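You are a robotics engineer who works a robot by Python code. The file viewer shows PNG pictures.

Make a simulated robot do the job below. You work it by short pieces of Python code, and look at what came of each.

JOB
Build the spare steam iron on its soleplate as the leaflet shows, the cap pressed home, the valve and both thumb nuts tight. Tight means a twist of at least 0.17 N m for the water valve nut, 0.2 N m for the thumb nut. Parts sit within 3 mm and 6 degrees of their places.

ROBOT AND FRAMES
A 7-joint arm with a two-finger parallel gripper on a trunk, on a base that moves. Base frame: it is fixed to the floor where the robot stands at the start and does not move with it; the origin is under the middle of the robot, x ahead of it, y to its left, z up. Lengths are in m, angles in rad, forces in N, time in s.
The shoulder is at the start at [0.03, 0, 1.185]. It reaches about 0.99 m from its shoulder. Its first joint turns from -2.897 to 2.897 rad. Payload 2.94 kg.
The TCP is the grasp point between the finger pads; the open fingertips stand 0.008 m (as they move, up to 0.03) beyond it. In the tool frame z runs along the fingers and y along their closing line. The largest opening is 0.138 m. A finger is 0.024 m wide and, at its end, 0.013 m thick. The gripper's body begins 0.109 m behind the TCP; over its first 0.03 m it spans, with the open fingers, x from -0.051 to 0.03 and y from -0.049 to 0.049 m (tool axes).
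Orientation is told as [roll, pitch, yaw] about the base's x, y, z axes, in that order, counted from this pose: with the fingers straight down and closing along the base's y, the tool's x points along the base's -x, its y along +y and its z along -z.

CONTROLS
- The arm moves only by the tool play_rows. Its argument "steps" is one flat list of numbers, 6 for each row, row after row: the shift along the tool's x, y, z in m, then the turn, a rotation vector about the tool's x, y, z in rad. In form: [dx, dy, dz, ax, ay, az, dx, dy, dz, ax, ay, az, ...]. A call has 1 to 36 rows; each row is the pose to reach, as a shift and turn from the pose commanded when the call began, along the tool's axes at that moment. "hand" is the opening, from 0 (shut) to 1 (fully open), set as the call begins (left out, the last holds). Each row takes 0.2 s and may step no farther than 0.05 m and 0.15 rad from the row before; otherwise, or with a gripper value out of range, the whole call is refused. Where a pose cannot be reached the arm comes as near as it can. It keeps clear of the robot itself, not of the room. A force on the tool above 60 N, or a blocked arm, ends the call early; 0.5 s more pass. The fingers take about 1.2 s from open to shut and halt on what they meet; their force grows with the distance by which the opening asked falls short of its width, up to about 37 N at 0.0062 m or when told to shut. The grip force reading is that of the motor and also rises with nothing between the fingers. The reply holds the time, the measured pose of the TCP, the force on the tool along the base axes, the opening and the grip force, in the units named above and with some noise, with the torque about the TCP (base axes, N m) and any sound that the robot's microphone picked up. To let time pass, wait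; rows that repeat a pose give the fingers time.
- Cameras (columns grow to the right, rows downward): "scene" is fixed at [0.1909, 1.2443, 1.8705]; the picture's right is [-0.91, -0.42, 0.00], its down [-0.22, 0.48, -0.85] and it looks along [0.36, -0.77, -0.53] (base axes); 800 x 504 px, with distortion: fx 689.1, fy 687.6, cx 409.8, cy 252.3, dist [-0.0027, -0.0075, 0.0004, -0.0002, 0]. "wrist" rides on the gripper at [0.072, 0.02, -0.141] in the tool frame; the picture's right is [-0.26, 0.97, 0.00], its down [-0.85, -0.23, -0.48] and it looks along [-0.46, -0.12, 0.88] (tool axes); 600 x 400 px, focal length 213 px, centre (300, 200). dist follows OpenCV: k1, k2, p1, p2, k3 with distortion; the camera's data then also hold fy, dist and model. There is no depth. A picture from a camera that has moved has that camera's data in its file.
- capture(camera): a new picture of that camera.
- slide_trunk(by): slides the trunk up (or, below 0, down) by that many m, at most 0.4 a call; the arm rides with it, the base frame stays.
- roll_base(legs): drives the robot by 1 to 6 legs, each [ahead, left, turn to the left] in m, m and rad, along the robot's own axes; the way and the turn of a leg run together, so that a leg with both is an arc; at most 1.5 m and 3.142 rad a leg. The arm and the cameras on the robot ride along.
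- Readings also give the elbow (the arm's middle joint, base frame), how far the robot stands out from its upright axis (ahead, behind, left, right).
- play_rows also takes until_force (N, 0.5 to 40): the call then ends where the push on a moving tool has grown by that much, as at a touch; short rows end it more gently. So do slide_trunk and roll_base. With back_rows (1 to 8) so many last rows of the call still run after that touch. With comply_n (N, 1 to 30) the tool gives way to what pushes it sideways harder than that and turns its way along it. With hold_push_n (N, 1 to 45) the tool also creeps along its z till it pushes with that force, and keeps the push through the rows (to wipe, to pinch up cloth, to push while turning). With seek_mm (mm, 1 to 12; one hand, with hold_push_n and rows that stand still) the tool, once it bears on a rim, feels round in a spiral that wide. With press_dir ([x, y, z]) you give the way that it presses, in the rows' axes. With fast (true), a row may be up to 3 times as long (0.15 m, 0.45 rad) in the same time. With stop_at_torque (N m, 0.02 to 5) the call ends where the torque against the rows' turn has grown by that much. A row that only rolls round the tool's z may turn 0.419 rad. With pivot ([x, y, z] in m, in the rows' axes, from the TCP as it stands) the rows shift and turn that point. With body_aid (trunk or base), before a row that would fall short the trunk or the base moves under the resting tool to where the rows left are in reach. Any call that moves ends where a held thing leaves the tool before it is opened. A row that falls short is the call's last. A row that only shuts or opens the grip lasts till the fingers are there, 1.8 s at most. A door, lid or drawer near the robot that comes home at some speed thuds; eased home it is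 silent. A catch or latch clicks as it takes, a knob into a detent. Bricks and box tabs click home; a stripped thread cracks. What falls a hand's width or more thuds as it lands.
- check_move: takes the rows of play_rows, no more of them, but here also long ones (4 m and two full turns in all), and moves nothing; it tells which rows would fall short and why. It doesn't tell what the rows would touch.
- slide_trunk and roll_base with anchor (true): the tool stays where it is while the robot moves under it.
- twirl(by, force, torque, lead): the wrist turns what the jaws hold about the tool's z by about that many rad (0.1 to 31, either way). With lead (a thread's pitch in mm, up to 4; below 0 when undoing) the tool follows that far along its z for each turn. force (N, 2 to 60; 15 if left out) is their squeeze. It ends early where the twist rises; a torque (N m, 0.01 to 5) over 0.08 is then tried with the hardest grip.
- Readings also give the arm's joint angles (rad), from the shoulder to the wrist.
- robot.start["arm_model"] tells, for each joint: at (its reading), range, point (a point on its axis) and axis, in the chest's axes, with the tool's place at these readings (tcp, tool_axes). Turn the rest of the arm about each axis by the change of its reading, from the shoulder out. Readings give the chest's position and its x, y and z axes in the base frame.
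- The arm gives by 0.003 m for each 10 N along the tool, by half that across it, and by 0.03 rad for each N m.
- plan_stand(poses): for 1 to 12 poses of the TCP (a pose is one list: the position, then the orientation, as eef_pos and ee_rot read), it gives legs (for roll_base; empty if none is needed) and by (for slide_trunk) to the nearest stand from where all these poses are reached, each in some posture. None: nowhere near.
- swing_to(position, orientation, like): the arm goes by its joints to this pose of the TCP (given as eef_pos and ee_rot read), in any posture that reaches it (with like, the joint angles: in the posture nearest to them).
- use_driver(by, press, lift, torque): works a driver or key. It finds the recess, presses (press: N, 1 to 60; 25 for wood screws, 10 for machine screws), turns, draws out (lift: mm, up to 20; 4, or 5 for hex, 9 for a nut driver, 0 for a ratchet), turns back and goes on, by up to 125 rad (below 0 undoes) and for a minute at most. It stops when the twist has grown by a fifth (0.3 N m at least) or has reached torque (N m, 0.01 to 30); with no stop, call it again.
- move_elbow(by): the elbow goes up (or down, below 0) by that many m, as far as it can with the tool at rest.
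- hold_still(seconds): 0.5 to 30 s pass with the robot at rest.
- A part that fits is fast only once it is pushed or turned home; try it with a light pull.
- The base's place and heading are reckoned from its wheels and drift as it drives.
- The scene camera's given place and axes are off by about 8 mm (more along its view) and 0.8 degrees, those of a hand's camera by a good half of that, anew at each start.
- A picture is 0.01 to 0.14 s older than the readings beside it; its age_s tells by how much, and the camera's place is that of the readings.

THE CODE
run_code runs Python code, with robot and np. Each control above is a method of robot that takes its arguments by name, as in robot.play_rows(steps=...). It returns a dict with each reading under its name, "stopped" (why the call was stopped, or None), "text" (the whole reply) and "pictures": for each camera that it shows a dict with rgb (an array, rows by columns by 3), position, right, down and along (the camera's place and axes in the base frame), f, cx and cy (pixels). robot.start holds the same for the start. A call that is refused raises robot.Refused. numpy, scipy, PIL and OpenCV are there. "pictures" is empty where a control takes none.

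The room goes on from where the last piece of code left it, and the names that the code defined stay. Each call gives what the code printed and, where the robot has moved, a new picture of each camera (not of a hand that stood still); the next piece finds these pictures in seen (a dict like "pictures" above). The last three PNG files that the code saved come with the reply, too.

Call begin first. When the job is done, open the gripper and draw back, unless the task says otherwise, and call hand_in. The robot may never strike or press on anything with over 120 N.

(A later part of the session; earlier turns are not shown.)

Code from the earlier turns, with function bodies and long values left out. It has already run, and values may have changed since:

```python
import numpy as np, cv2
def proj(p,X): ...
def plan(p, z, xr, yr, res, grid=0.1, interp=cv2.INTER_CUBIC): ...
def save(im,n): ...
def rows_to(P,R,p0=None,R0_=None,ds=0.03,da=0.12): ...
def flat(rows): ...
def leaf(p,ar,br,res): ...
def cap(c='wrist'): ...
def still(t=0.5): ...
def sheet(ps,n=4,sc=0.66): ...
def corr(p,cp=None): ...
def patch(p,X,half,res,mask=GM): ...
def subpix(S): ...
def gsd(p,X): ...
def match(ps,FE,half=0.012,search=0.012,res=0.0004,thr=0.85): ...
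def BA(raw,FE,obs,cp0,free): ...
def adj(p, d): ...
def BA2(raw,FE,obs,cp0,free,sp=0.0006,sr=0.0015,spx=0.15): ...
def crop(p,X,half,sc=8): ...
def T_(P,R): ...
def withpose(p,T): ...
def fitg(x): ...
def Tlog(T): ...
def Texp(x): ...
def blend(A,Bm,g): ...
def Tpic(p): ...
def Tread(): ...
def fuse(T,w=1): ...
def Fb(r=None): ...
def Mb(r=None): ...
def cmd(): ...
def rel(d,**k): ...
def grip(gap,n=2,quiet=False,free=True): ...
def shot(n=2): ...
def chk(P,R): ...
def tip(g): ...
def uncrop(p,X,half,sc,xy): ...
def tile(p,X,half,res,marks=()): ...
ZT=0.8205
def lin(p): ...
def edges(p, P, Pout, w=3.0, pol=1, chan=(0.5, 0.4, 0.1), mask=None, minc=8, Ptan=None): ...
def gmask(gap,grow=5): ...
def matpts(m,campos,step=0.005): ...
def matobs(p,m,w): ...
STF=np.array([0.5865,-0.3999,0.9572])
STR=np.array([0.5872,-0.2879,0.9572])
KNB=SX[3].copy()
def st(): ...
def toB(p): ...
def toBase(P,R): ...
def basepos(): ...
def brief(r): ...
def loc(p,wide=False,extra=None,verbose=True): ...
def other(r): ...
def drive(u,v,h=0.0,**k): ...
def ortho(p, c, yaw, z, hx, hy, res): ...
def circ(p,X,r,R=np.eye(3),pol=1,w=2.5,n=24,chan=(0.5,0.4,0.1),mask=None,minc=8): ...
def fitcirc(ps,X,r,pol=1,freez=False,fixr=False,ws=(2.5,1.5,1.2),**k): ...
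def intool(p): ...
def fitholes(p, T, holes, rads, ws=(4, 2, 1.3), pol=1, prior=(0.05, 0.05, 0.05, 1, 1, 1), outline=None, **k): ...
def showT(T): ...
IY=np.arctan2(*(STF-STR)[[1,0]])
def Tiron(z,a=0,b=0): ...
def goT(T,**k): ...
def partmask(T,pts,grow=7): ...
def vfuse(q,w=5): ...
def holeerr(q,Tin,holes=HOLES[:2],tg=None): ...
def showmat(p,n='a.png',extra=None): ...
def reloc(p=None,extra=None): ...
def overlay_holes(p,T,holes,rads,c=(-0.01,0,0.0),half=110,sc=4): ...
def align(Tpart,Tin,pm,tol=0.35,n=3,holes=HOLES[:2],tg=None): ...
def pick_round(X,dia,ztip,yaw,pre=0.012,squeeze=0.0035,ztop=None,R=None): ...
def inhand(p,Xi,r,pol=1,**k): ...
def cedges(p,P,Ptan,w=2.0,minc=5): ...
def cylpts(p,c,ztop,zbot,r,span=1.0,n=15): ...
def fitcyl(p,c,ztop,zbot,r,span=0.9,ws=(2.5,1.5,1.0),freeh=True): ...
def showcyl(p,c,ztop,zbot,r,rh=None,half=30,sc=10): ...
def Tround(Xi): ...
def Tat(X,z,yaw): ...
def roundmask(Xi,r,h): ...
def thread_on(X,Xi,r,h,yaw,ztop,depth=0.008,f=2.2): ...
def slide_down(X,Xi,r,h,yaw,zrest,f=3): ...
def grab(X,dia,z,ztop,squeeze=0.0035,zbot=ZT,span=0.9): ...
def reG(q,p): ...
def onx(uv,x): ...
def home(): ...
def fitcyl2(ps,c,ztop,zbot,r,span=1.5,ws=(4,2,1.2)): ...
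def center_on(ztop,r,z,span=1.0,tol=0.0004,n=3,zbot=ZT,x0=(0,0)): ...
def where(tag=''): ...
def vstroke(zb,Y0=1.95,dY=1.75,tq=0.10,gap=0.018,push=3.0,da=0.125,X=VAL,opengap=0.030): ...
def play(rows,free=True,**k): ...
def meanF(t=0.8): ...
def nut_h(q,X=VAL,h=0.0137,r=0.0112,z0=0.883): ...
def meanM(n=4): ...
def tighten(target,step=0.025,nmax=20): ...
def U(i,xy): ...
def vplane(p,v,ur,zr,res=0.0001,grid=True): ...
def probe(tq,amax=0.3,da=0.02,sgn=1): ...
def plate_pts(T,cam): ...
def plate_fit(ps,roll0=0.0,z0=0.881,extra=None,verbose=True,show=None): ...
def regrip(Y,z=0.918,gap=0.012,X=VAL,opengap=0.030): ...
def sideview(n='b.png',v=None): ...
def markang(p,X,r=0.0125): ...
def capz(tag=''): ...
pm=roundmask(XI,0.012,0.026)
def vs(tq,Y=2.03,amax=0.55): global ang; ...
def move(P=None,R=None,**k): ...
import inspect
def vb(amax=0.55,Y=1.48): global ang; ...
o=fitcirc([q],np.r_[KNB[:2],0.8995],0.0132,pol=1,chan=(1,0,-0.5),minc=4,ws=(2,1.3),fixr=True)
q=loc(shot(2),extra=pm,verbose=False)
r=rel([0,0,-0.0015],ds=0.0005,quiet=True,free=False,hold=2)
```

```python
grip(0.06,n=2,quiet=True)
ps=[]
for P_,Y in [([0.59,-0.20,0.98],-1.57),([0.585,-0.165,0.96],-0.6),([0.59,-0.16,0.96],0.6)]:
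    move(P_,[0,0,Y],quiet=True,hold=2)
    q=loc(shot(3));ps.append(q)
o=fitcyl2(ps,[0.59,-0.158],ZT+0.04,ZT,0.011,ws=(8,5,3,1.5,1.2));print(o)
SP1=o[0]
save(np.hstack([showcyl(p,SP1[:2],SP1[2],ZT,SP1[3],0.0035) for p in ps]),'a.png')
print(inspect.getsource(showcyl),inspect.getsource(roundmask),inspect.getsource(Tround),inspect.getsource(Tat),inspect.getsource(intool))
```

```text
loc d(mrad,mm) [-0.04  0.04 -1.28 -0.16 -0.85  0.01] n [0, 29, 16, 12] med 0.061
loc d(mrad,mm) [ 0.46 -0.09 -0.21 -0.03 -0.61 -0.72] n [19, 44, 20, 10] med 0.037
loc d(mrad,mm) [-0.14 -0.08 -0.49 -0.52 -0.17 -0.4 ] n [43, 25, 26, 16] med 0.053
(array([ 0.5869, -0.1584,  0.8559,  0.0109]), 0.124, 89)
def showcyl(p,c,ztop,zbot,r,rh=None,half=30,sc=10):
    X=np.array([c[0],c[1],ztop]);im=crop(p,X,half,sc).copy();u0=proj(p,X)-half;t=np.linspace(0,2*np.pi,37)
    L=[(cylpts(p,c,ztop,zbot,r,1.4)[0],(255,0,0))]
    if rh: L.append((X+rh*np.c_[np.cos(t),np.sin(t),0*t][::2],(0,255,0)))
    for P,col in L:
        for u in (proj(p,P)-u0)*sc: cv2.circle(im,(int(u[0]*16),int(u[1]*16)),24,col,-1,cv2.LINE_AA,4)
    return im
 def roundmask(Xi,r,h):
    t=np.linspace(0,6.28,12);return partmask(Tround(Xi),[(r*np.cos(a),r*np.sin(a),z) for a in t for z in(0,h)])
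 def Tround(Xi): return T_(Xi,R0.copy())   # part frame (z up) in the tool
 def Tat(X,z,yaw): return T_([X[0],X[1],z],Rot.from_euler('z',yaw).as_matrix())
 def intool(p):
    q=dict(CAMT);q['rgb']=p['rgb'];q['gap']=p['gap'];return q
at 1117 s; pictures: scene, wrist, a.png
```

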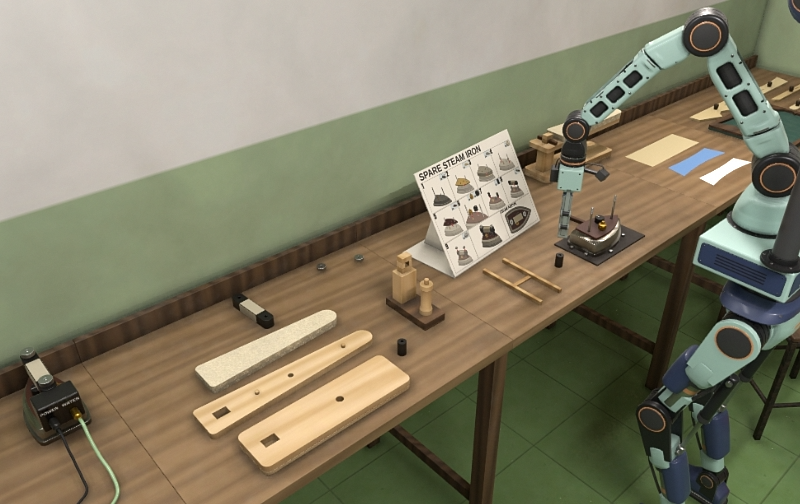

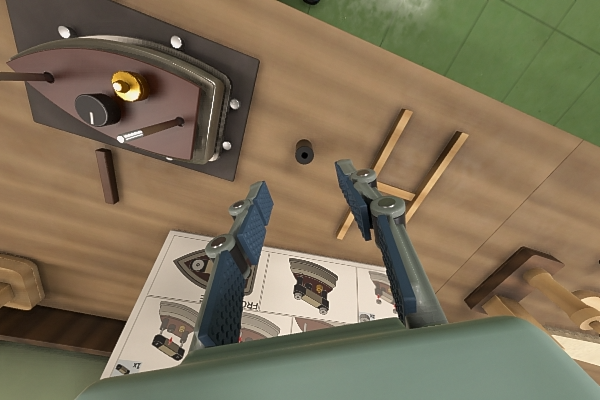

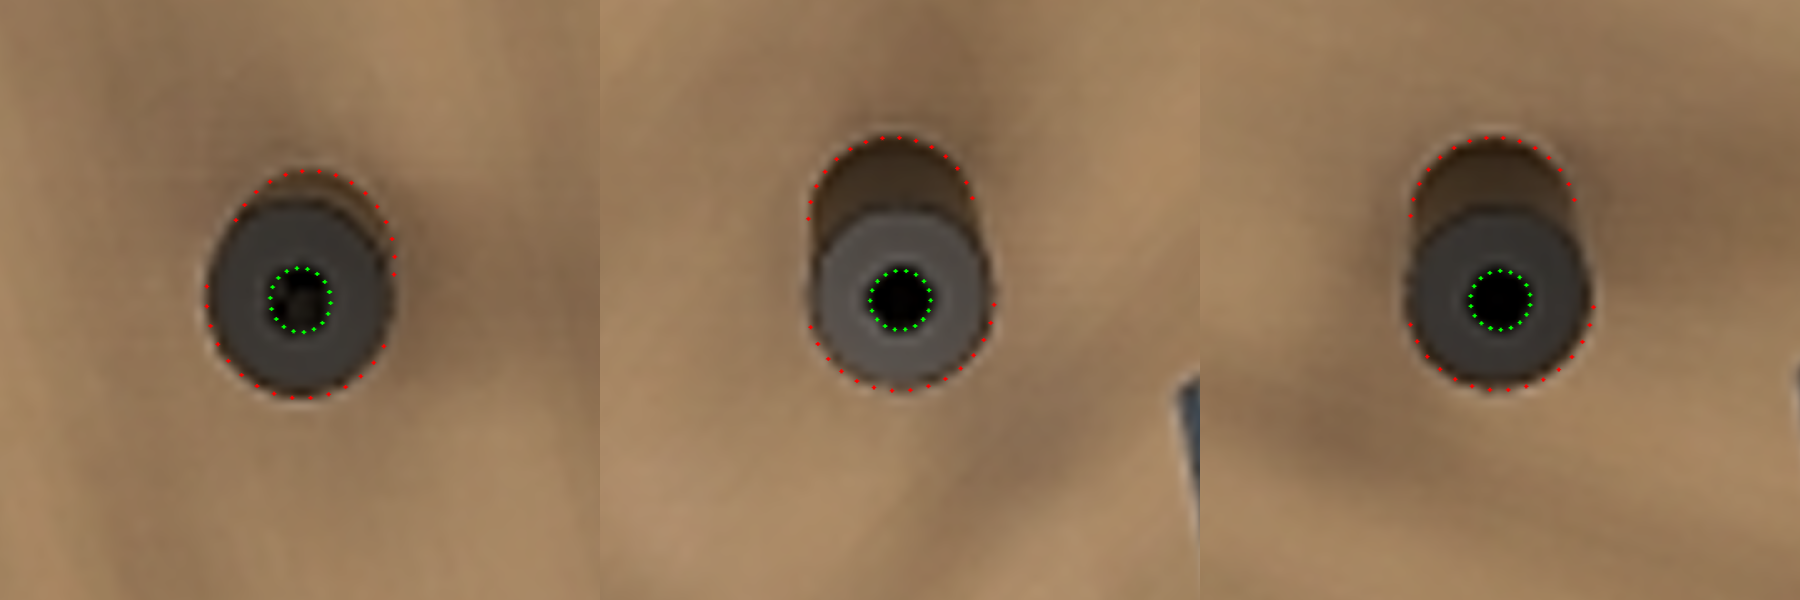

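```python
SH=0.0352;SD=0.022
g,z=pick_round(SP1,SD,ZT+0.012,IY,ztop=ZT+SH)
o,pb=center_on(ZT+SH,SD/2,cmd()[0][2])
X=cmd()[0][:2]+(cmd()[1]@np.r_[o[:2],0])[:2];print(X,z)
XI,im=grab(X,SD,z,ZT+SH)
save(im,'a.png');print(XI)
```

```text
offset (array([ 0.0002, -0.0006,  0.0004]), 0.06, 30) 0.8912
offset (array([ 0.    , -0.0002,  0.0003]), 0.079, 30) 0.8911
[ 0.5863 -0.1581] 0.8619072560616741
t 1125.3 pos [ 0.5858 -0.1576  0.8605] rot [-0.001  0.005 -1.581] F [ 0.2 -0.7  0.4] M [-0.    0.01 -0.03] gap 0.0337 gf 0.1 stop 
t 1126.5 pos [ 0.5858 -0.1577  0.8604] rot [-0.001  0.005 -1.581] F [0.6 0.9 0.2] M [0.01 0.04 0.02] gap 0.021 gf 10.8 stop 
(array([ 0.0002, -0.0002,  0.0003]), 0.062, 29) 0.8613811572020846
t 1128.2 pos [ 0.5866 -0.1567  0.8913] rot [-0.001  0.005 -1.582] F [0.8 0.1 0.1] M [-0.01  0.01 -0.02] gap 0.021 gf 11.0 stop 
(array([ 0.0002, -0.0002,  0.0004]), 0.075, 29)
[ 0.0002 -0.0002  0.0409]
at 1128 s; pictures: scene, wrist, a.png
```

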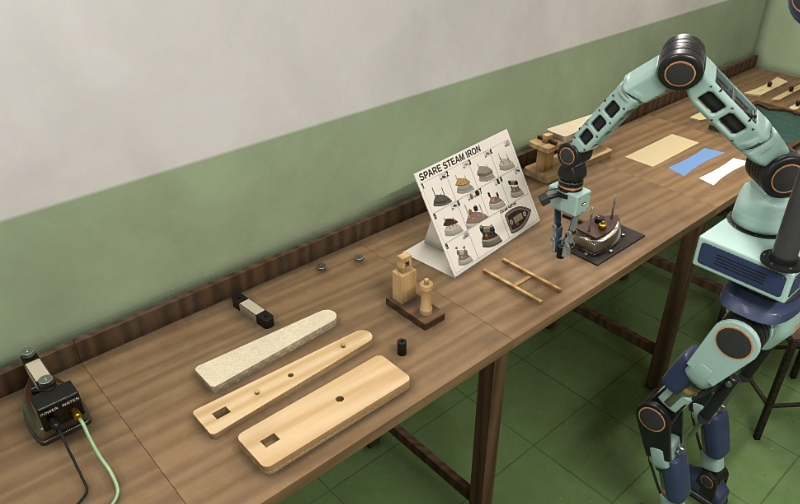

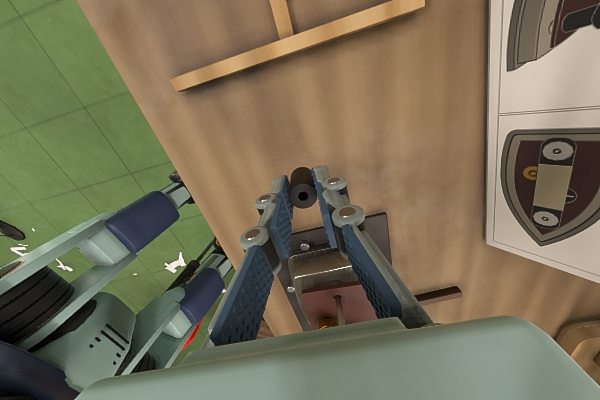

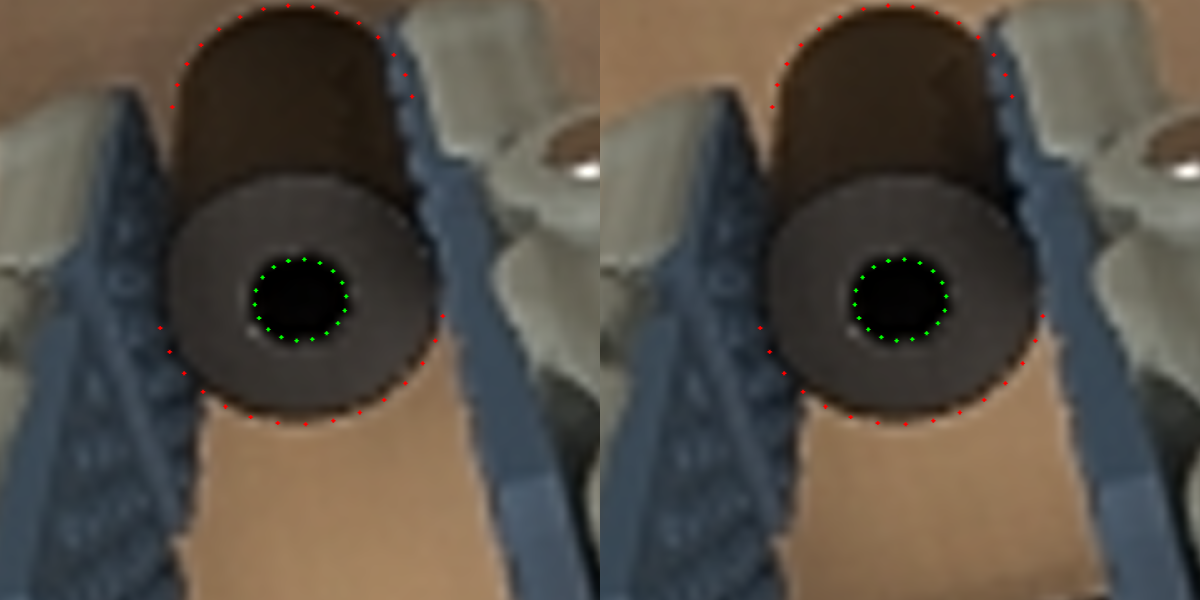

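```python
move([0.587,-0.17,1.035],quiet=True)
r,p,q=thread_on(STF,XI,SD/2,SH,IY,0.9572,depth=0.010)
print(r['stopped'],Fb())
save(crop(p,np.r_[STF[:2],0.96],60,8),'a.png')
```

```text
loc d(mrad,mm) [-0.11  0.12 -0.23 -0.14 -0.17  0.57] n [39, 36, 9, 2] med 0.061
   err [[0.32, -1.05, 0.73]]
loc d(mrad,mm) [ 0.12  0.12 -0.63 -0.19  0.44 -0.08] n [40, 36, 10, 1] med 0.053
   err [[-0.39, 0.21, 0.56]]
loc d(mrad,mm) [-0.19 -0.01 -0.21  0.04 -0.9   0.39] n [40, 35, 10, 1] med 0.061
   err [[1.07, -0.23, -0.53]]
t 1139.2 pos [ 0.5851 -0.3988  0.9884] rot [ 0.001  0.    -1.578] F [-0.2  0.5 -0.5] M [ 0.02  0.03 -0.01] gap 0.021 gf 10.9 stop 
loc d(mrad,mm) [-0.26 -0.17 -0.99  0.63 -0.32 -0.2 ] n [39, 35, 8, 2] med 0.059
at [[-0.52  0.25 -9.87]]
None [-0.1993  0.4586 -0.5   ]
at 1139 s; pictures: scene, wrist, a.png
```

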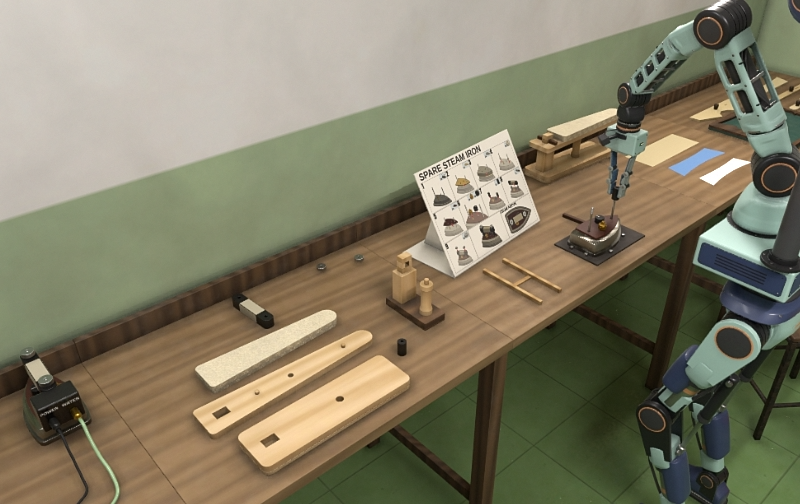

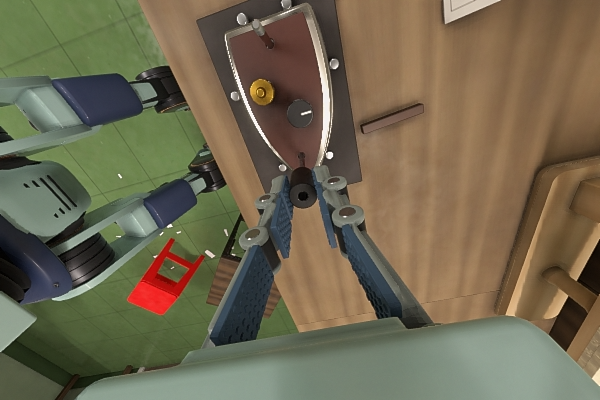

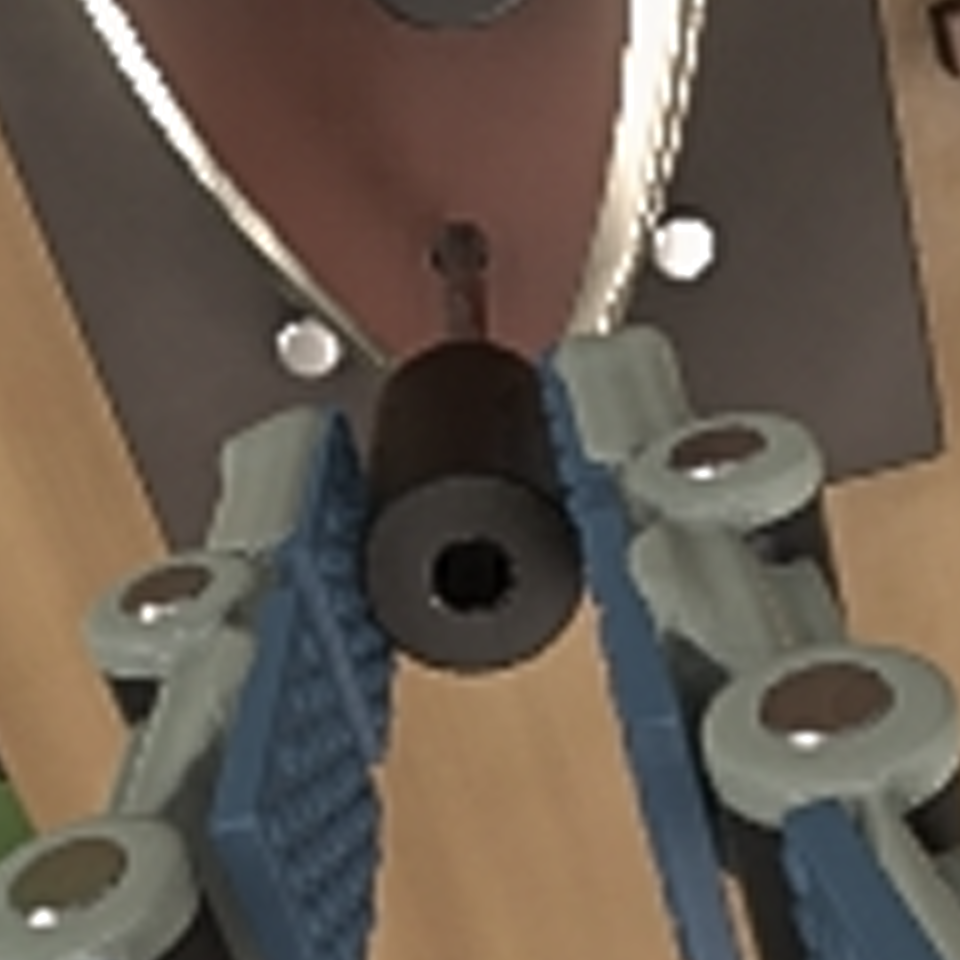

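```python
vfuse(q)
e=slide_down(STF,XI,SD/2,SH,IY,0.8805)
print(e,Fb())
```

```text
t 1140.5 pos [ 0.5856 -0.3991  0.9814] rot [ 0.001  0.001 -1.578] F [-0.1 -0.3  0.2] M [-0.01  0.01  0.  ] gap 0.021 gf 10.7 stop stopped in row 4: the force on the tool changed by as much as was aske
loc d(mrad,mm) [-0.25  0.08 -1.52 -0.12 -0.87  0.34] n [39, 35, 6, 2] med 0.063
rest err [[-0.66 -0.55 60.19]]
[-0.66 -0.55 60.19] [-0.1037 -0.2631  0.2   ]
at 1141 s; pictures: scene, wrist
```

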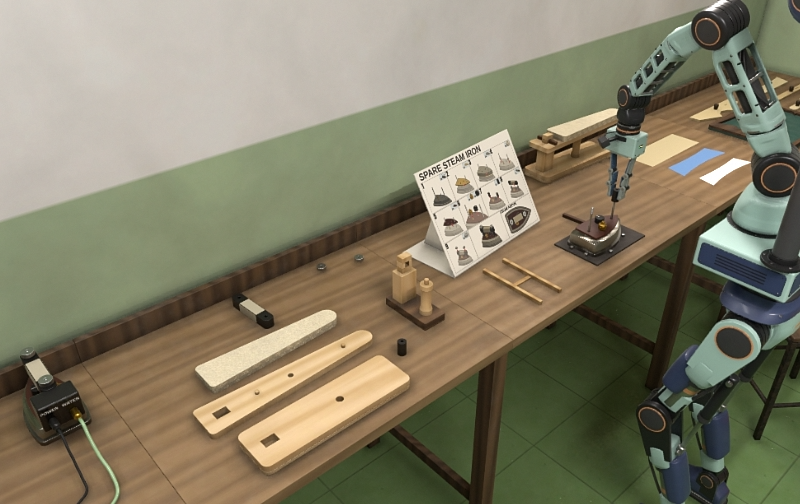

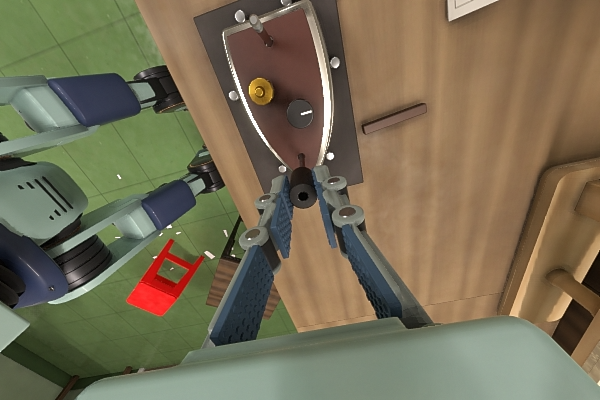

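```python
Tin=Tround(XI);pmS=roundmask(XI,SD/2,SH)
def slide2(X,XI,zrest,r=SD/2,h=SH,yaw=IY,n=6,f=3):
    Tin=Tround(XI);m=roundmask(XI,r,h)
    for i in range(n):
        q=loc(shot(2),extra=m,verbose=False);vfuse(q,6)
        zc=(T_(q['tcp'],q['R'])@Tin)[2,3]
        goT(Tat(X,zc+0.0005,yaw)@np.linalg.inv(Tin),quiet=True,free=False,hold=1)
        e=slide_down(X,XI,r,h,yaw,zrest,f=f)
        if e[2]<2.0: break
    return e
e=slide2(STF,XI,0.8805)
print(e,Fb())
```

```text
t 1145.2 pos [ 0.5881 -0.398   0.9265] rot [-0.002  0.    -1.571] F [0.4 0.2 0.4] M [0.04 0.01 0.  ] gap 0.021 gf 10.9 stop 
t 1147.2 pos [ 0.5879 -0.3988  0.9228] rot [ 0.     0.    -1.571] F [ 0.4 -0.1  0.4] M [ 0.01 -0.01  0.01] gap 0.021 gf 10.6 stop stopped in row 7: the force on the tool changed by as much as was aske
loc d(mrad,mm) [-0.13  0.13 -0.62 -0.56 -0.16  0.53] n [35, 36, 0, 1] med 0.065
rest err [[0.86 0.56 1.94]]
[0.86 0.56 1.94] [ 0.3549 -0.0638  0.4   ]
at 1147 s; pictures: scene, wrist
```

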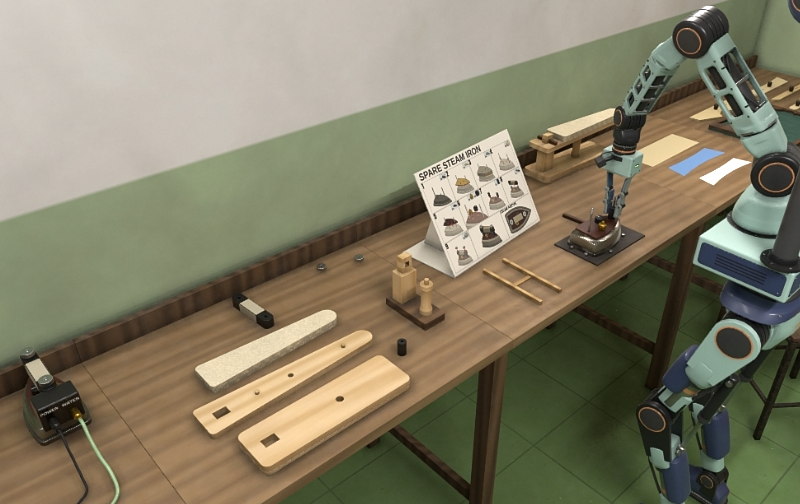

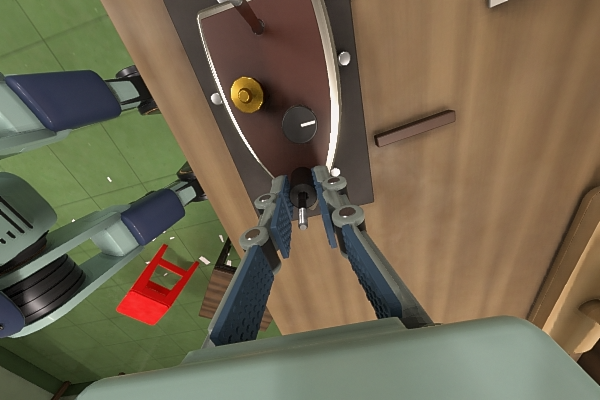

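```python
rel([0,0,-0.0008],ds=0.0008,quiet=True,free=False)
grip(0.034,n=3,quiet=True)
r=rel([0,0,0.10],ds=0.012,quiet=True,until_force=4);print(r['stopped'])
move([0.585,-0.345,1.03],[0,0,0],quiet=True)
q=loc(shot(3));vfuse(q,6)
save(crop(q,np.r_[0.587,-0.36,0.89],70,7),'a.png')
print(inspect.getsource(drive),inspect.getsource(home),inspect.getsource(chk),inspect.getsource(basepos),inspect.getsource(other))
print(basepos())
```

```text
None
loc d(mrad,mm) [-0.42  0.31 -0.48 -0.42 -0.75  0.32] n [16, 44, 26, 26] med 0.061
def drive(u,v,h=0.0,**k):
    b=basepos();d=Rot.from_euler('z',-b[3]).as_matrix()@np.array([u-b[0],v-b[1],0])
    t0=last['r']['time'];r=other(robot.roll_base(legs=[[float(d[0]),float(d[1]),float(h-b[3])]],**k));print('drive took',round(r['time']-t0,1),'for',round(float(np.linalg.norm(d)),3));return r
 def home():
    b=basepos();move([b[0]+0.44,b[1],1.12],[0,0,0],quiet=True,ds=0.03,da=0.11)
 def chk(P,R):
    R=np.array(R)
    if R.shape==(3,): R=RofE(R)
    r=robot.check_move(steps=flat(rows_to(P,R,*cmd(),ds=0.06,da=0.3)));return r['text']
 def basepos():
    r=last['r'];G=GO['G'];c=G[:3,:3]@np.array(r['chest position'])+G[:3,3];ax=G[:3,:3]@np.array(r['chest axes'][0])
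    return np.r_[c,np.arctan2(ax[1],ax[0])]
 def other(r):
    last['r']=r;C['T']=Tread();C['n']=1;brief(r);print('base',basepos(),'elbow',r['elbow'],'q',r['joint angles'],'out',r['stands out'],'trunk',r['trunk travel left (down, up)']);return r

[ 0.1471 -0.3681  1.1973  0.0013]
at 1156 s; pictures: scene, wrist, a.png
```

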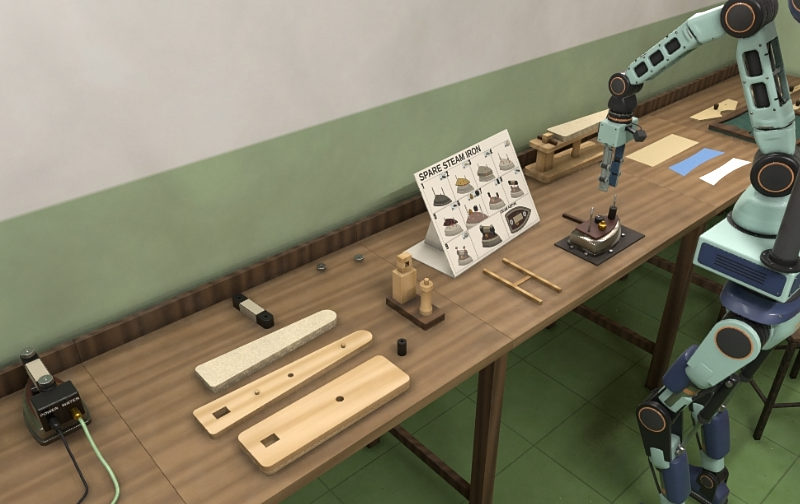

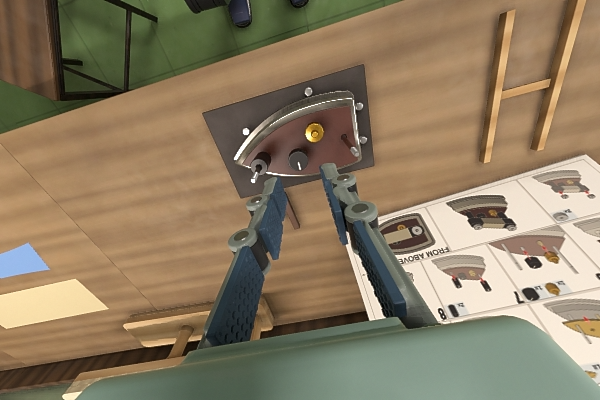

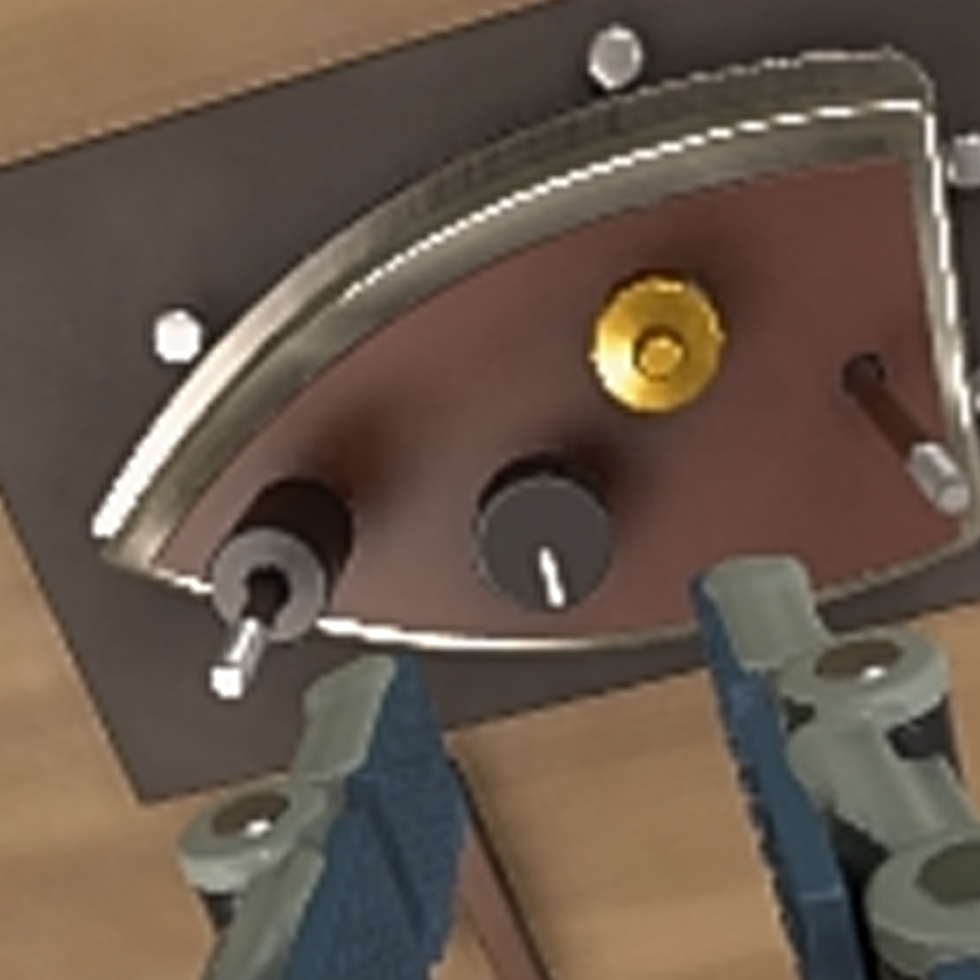

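```python
home()
drive(0.14,0.30)
grip(0.06,n=2,quiet=True)
move([0.59,0.38,1.03],[0,0,0],quiet=True)
p=shot(3)
save(crop(p,np.r_[0.60,0.41,0.84],100,5),'a.png')
```

```text
t 1163.7 pos [0.5789 0.2865 1.1211] rot [ 0.005 -0.001 -0.001] F [ 0.1 -0.3 -0.5] M [-0.    0.01 -0.04] gap 0.0335 gf 0.1 stop 
base [0.1373 0.284  1.1967 0.0049] elbow [0.3614, 0.1762, 1.542] q [-0.325, 0.178, -0.365, 1.951, 0.08, 1.025, -0.07] out [0.491, 0.283, 0.283, 0.283] trunk [-0.417, 0.037]
drive took 6.3 for 0.668
at 1166 s; pictures: scene, wrist, a.png
```

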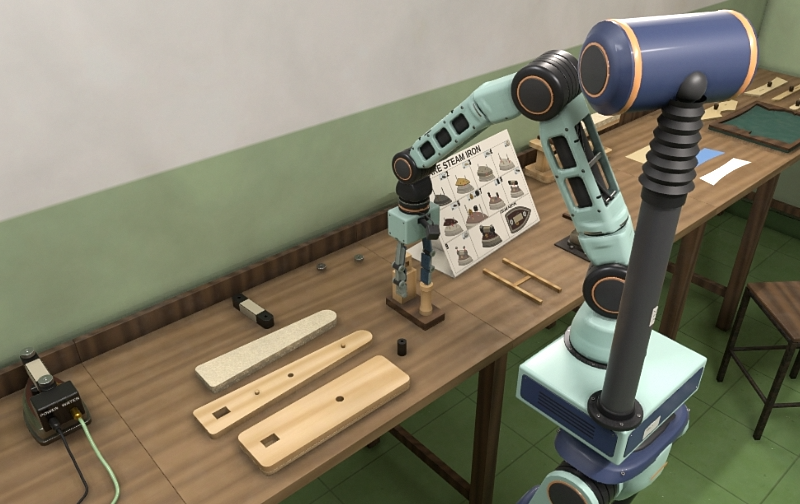

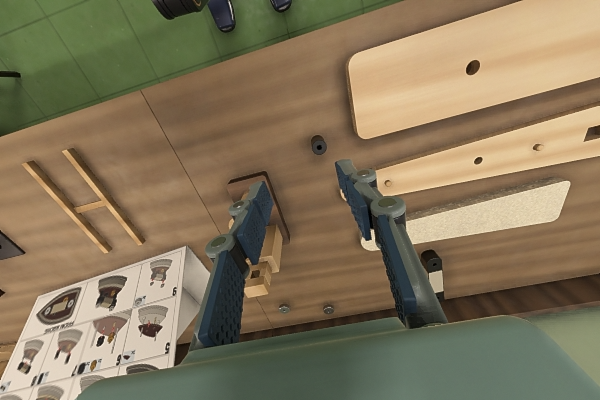

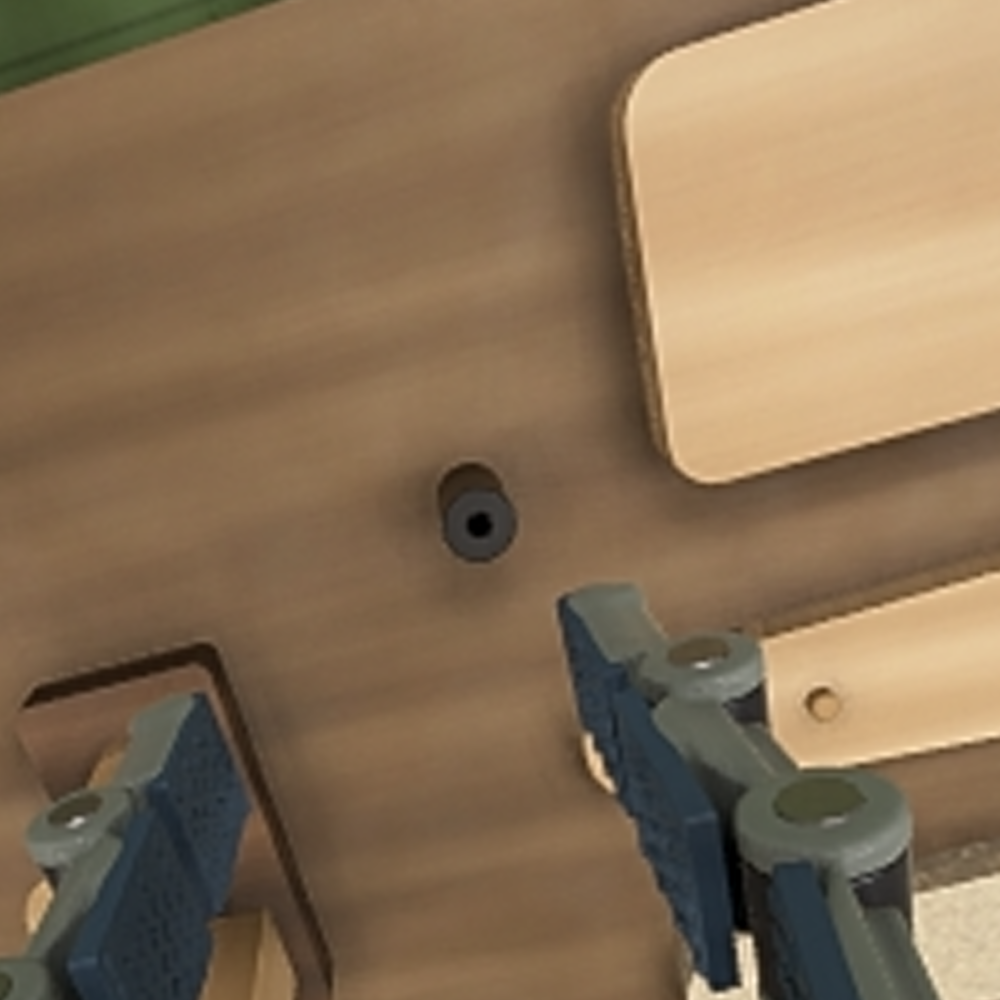

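```python
o=fitcyl(p,[0.60,0.403],ZT+SH,ZT,SD/2,span=1.5,ws=(8,5,3,1.5),freeh=False);print(o)
SP2=o[0]
move([SP2[0],SP2[1],1.03],[0,0,IY],quiet=True)
g,z=pick_round(SP2,SD,ZT+0.012,IY,ztop=ZT+SH)
o,pb=center_on(ZT+SH,SD/2,cmd()[0][2])
X=cmd()[0][:2]+(cmd()[1]@np.r_[o[:2],0])[:2];print(X,z)
save(showcyl(intool(pb),o,0.5*(pb['tcp'][2]+cmd()[0][2])-ZT-SH,0.5*(pb['tcp'][2]+cmd()[0][2])-ZT,SD/2,0.0035),'b.png')
```

```text
(array([0.6016, 0.4018, 0.    ]), 0.079, 30)
offset (array([ 0.0006, -0.    ,  0.0003]), 0.073, 30) 0.8912
offset (array([0.0005, 0.    , 0.0004]), 0.05, 30) 0.8913
offset (array([ 0.0005, -0.0001,  0.0004]), 0.054, 30) 0.8913
[0.6017 0.4036] 0.8619072560616741
at 1174 s; pictures: scene, wrist, b.png
```

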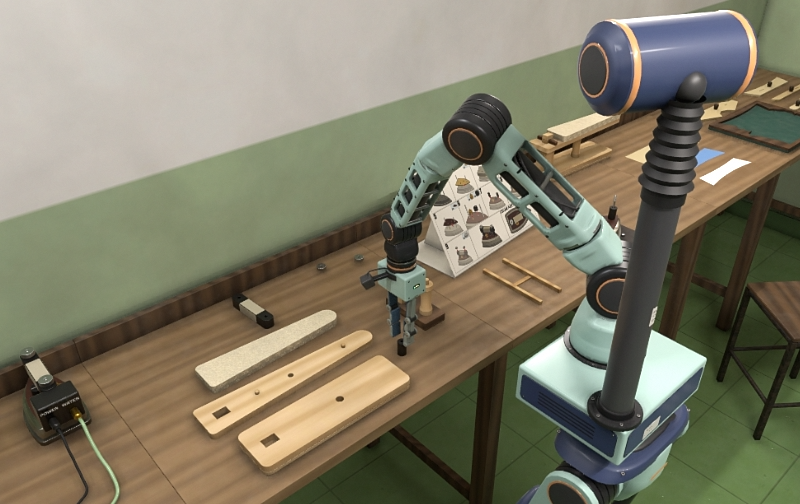

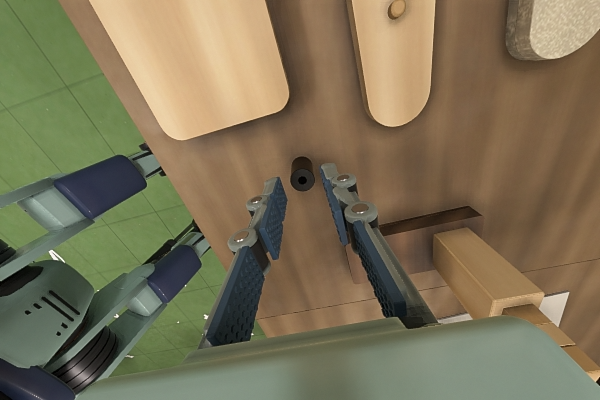

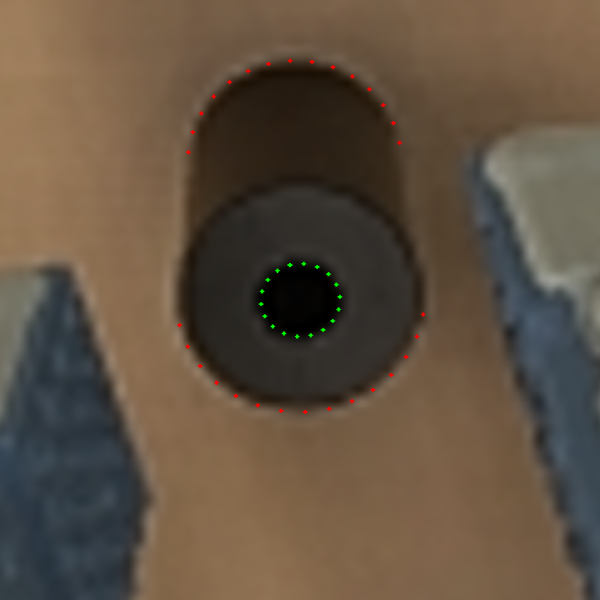

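```python
XI,im=grab(X,SD,z,ZT+SH)
save(im,'a.png');print(XI)
move([0.59,0.40,1.08],quiet=True)
home()
drive(0.14,-0.375)
move([0.585,-0.345,1.06],[0,0,0],quiet=True,hold=2)
pmS=roundmask(XI,SD/2,SH)
q=reloc(None,pmS)
q=loc(shot(2),extra=pmS)
print(basepos())
```

```text
t 1176.6 pos [0.6013 0.4038 0.8614] rot [-0.004 -0.003 -1.578] F [-0.4  0.6  0.7] M [-0.   -0.02  0.02] gap 0.0337 gf 0.1 stop 
t 1177.8 pos [0.6013 0.4038 0.8614] rot [-0.004 -0.003 -1.578] F [-1.  -0.5 -0.5] M [0.01 0.   0.01] gap 0.0218 gf 12.9 stop 
(array([-0.0008, -0.0001,  0.0003]), 0.071, 30) 0.8618111317646822
t 1179.5 pos [0.601  0.4039 0.8915] rot [-0.004 -0.003 -1.578] F [ 0.  -0.3 -0.6] M [-0.04  0.    0.  ] gap 0.0218 gf 13.5 stop 
(array([-0.0008, -0.0001,  0.0004]), 0.058, 30)
[-0.0008 -0.0001  0.0413]
t 1190.8 pos [ 0.5792 -0.379   1.1201] rot [ 0.001 -0.001 -0.009] F [-0.3 -0.7  0.2] M [ 0.05 -0.01 -0.02] gap 0.0218 gf 14.0 stop 
base [ 0.1388 -0.3773  1.1951 -0.0031] elbow [0.104, -0.4249, 1.5468] q [-0.412, 0.18, -0.463, 1.96, 0.094, 1.021, -0.087] out [0.489, 0.283, 0.283, 0.283] trunk [-0.416, 0.037]
drive took 6.1 for 0.659
loc d(mrad,mm) [-0.12  0.1   0.35 -1.07  5.31 -0.06] n [10, 44, 26, 26] med 0.044
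loc d(mrad,mm) [-0.12  0.1   0.05 -0.   -0.   -0.07] n [10, 44, 26, 26] med 0.049
[ 0.1402 -0.3696  1.1966 -0.0026]
at 1192 s; pictures: scene, wrist, a.png
```

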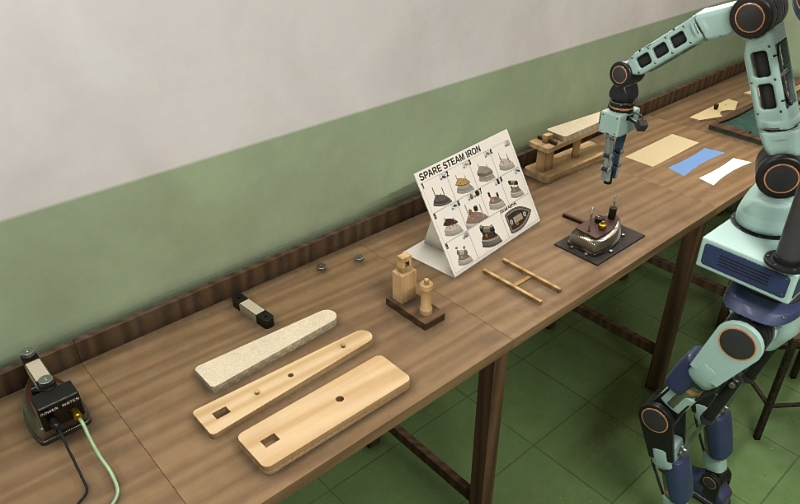

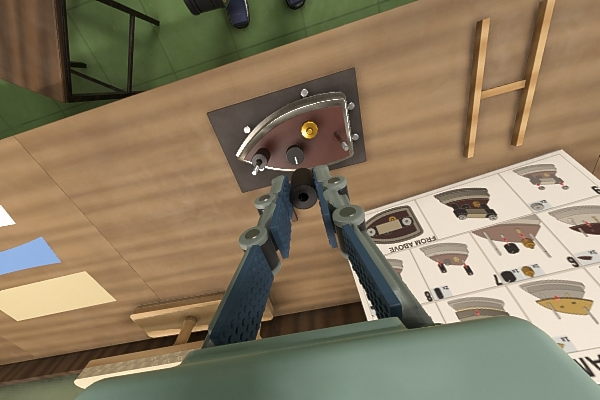

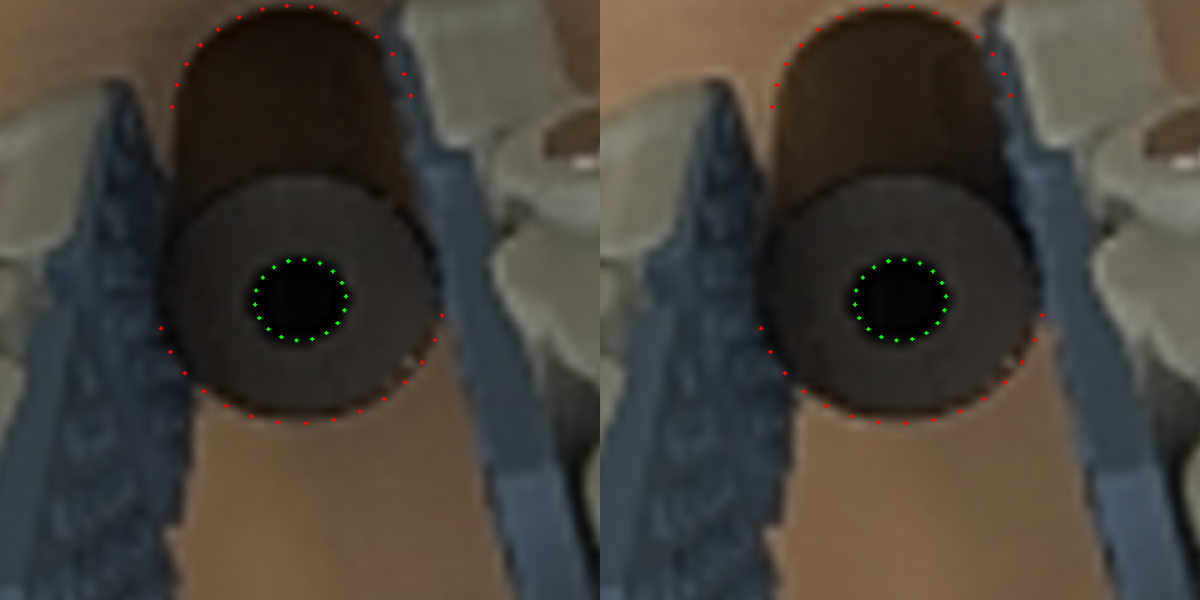

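```python
move([STR[0],STR[1],1.05],[0,0,IY],quiet=True)
pb=shot(3);o=fitcyl(intool(pb),XI[:2],XI[2]-SH,XI[2],SD/2);print(o)
r,p,q=thread_on(STR,XI,SD/2,SH,IY,0.9572,depth=0.010)
print(r['stopped'],Fb())
save(crop(p,np.r_[STR[:2],0.96],60,8),'a.png')
```

```text
(array([-0.0008, -0.0003,  0.0004]), 0.126, 30)
loc d(mrad,mm) [ 0.08 -0.15  0.15  0.15 -0.66  0.07] n [29, 15, 26, 7] med 0.072
   err [[0.21, -0.74, -0.48]]
loc d(mrad,mm) [ 0.02 -0.15  1.25  1.49 -0.4  -0.03] n [29, 15, 26, 7] med 0.065
   err [[0.22, -0.72, 0.81]]
loc d(mrad,mm) [ 0.09 -0.21 -0.24  1.17 -0.3  -0.25] n [29, 14, 26, 7] med 0.069
   err [[-0.02, 0.93, -0.53]]
t 1202.8 pos [ 0.587  -0.2865  0.9879] rot [ 0.     0.001 -1.576] F [-0.1  0.2 -0.1] M [0.03 0.   0.01] gap 0.0218 gf 13.8 stop 
loc d(mrad,mm) [ 0.12 -0.24  0.14  0.62 -0.22 -0.16] n [28, 14, 26, 7] med 0.052
at [[  0.22   0.05 -10.31]]
None [-0.0797  0.1834 -0.1   ]
at 1203 s; pictures: scene, wrist, a.png
```

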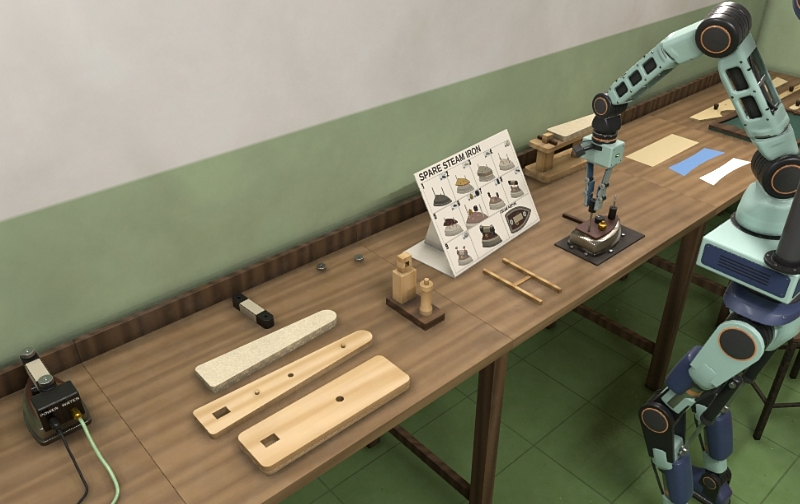

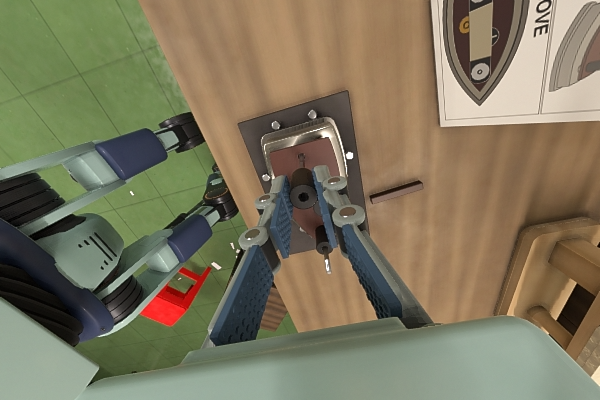

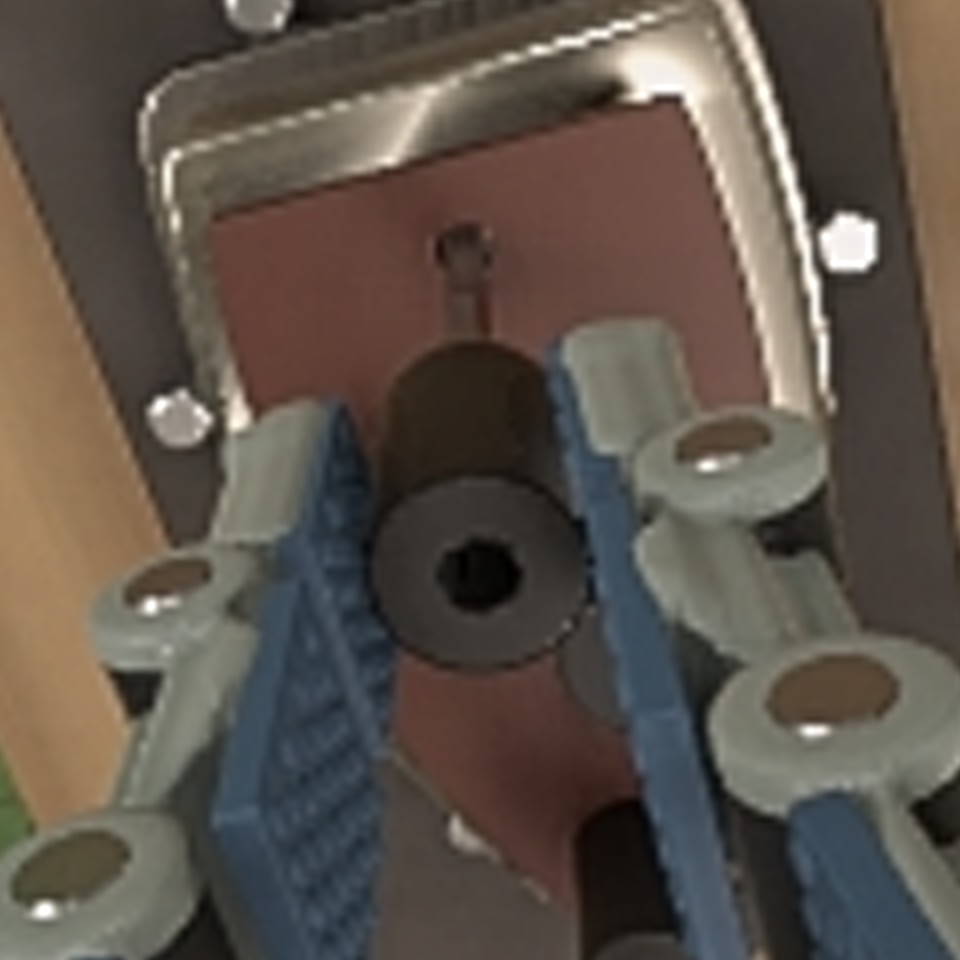

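```python
e=slide2(STR,XI,0.8805)
print(e,Fb())
if e[2]<2.5:
    rel([0,0,-0.0008],ds=0.0008,quiet=True,free=False)
    grip(0.034,n=3,quiet=True)
    r=rel([0,0,0.10],ds=0.012,quiet=True,until_force=4);print(r['stopped'])
    grip(0.138,n=2,quiet=True)
    move([0.582,-0.22,1.03],[0,0,-1.57],quiet=True)
    psv=sideview('b.png',v=STR[1])
    save(vplane(psv,STR[1],(0.535,0.635),(0.86,0.965),res=0.00012),'b.png')
```

```text
t 1204.7 pos [ 0.5867 -0.2877  0.9817] rot [ 0.002  0.001 -1.576] F [ 0.5  0.1 -0.5] M [ 0.03 -0.02  0.02] gap 0.0218 gf 13.7 stop stopped in row 4: the force on the tool changed by as much as was aske
loc d(mrad,mm) [ 0.1  -0.16  0.21  1.33 -0.3  -0.  ] n [27, 14, 26, 7] med 0.063
rest err [[ 0.22 -0.71 60.08]]
t 1206.2 pos [ 0.5866 -0.2877  0.9817] rot [ 0.002  0.001 -1.576] F [-0.2  0.6  0.4] M [ 0.08 -0.03  0.  ] gap 0.0218 gf 13.6 stop stopped in row 3: the force on the tool changed by as much as was aske
loc d(mrad,mm) [ 0.11 -0.16  0.2   1.38 -0.27 -0.01] n [27, 14, 26, 7] med 0.071
rest err [[ 0.16 -0.67 60.07]]
t 1210.9 pos [ 0.5874 -0.2862  0.9273] rot [ 0.006 -0.003 -1.586] F [ 0.7 -0.9  0.2] M [ 0.02 -0.02 -0.01] gap 0.0218 gf 14.1 stop 
t 1212.8 pos [ 0.586  -0.2853  0.9244] rot [ 0.006 -0.003 -1.586] F [ 0.1 -0.6  0.5] M [-0.    0.03  0.02] gap 0.0218 gf 14.2 stop stopped in row 7: the force on the tool changed by as much as was aske
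loc d(mrad,mm) [ 0.36 -0.21  0.7   0.59 -1.04 -0.84] n [22, 14, 26, 8] med 0.065
rest err [[0.07 0.26 1.79]]
[0.07 0.26 1.79] [ 0.1475 -0.5901  0.5   ]
None
at 1234 s; pictures: scene, wrist, b.png
```

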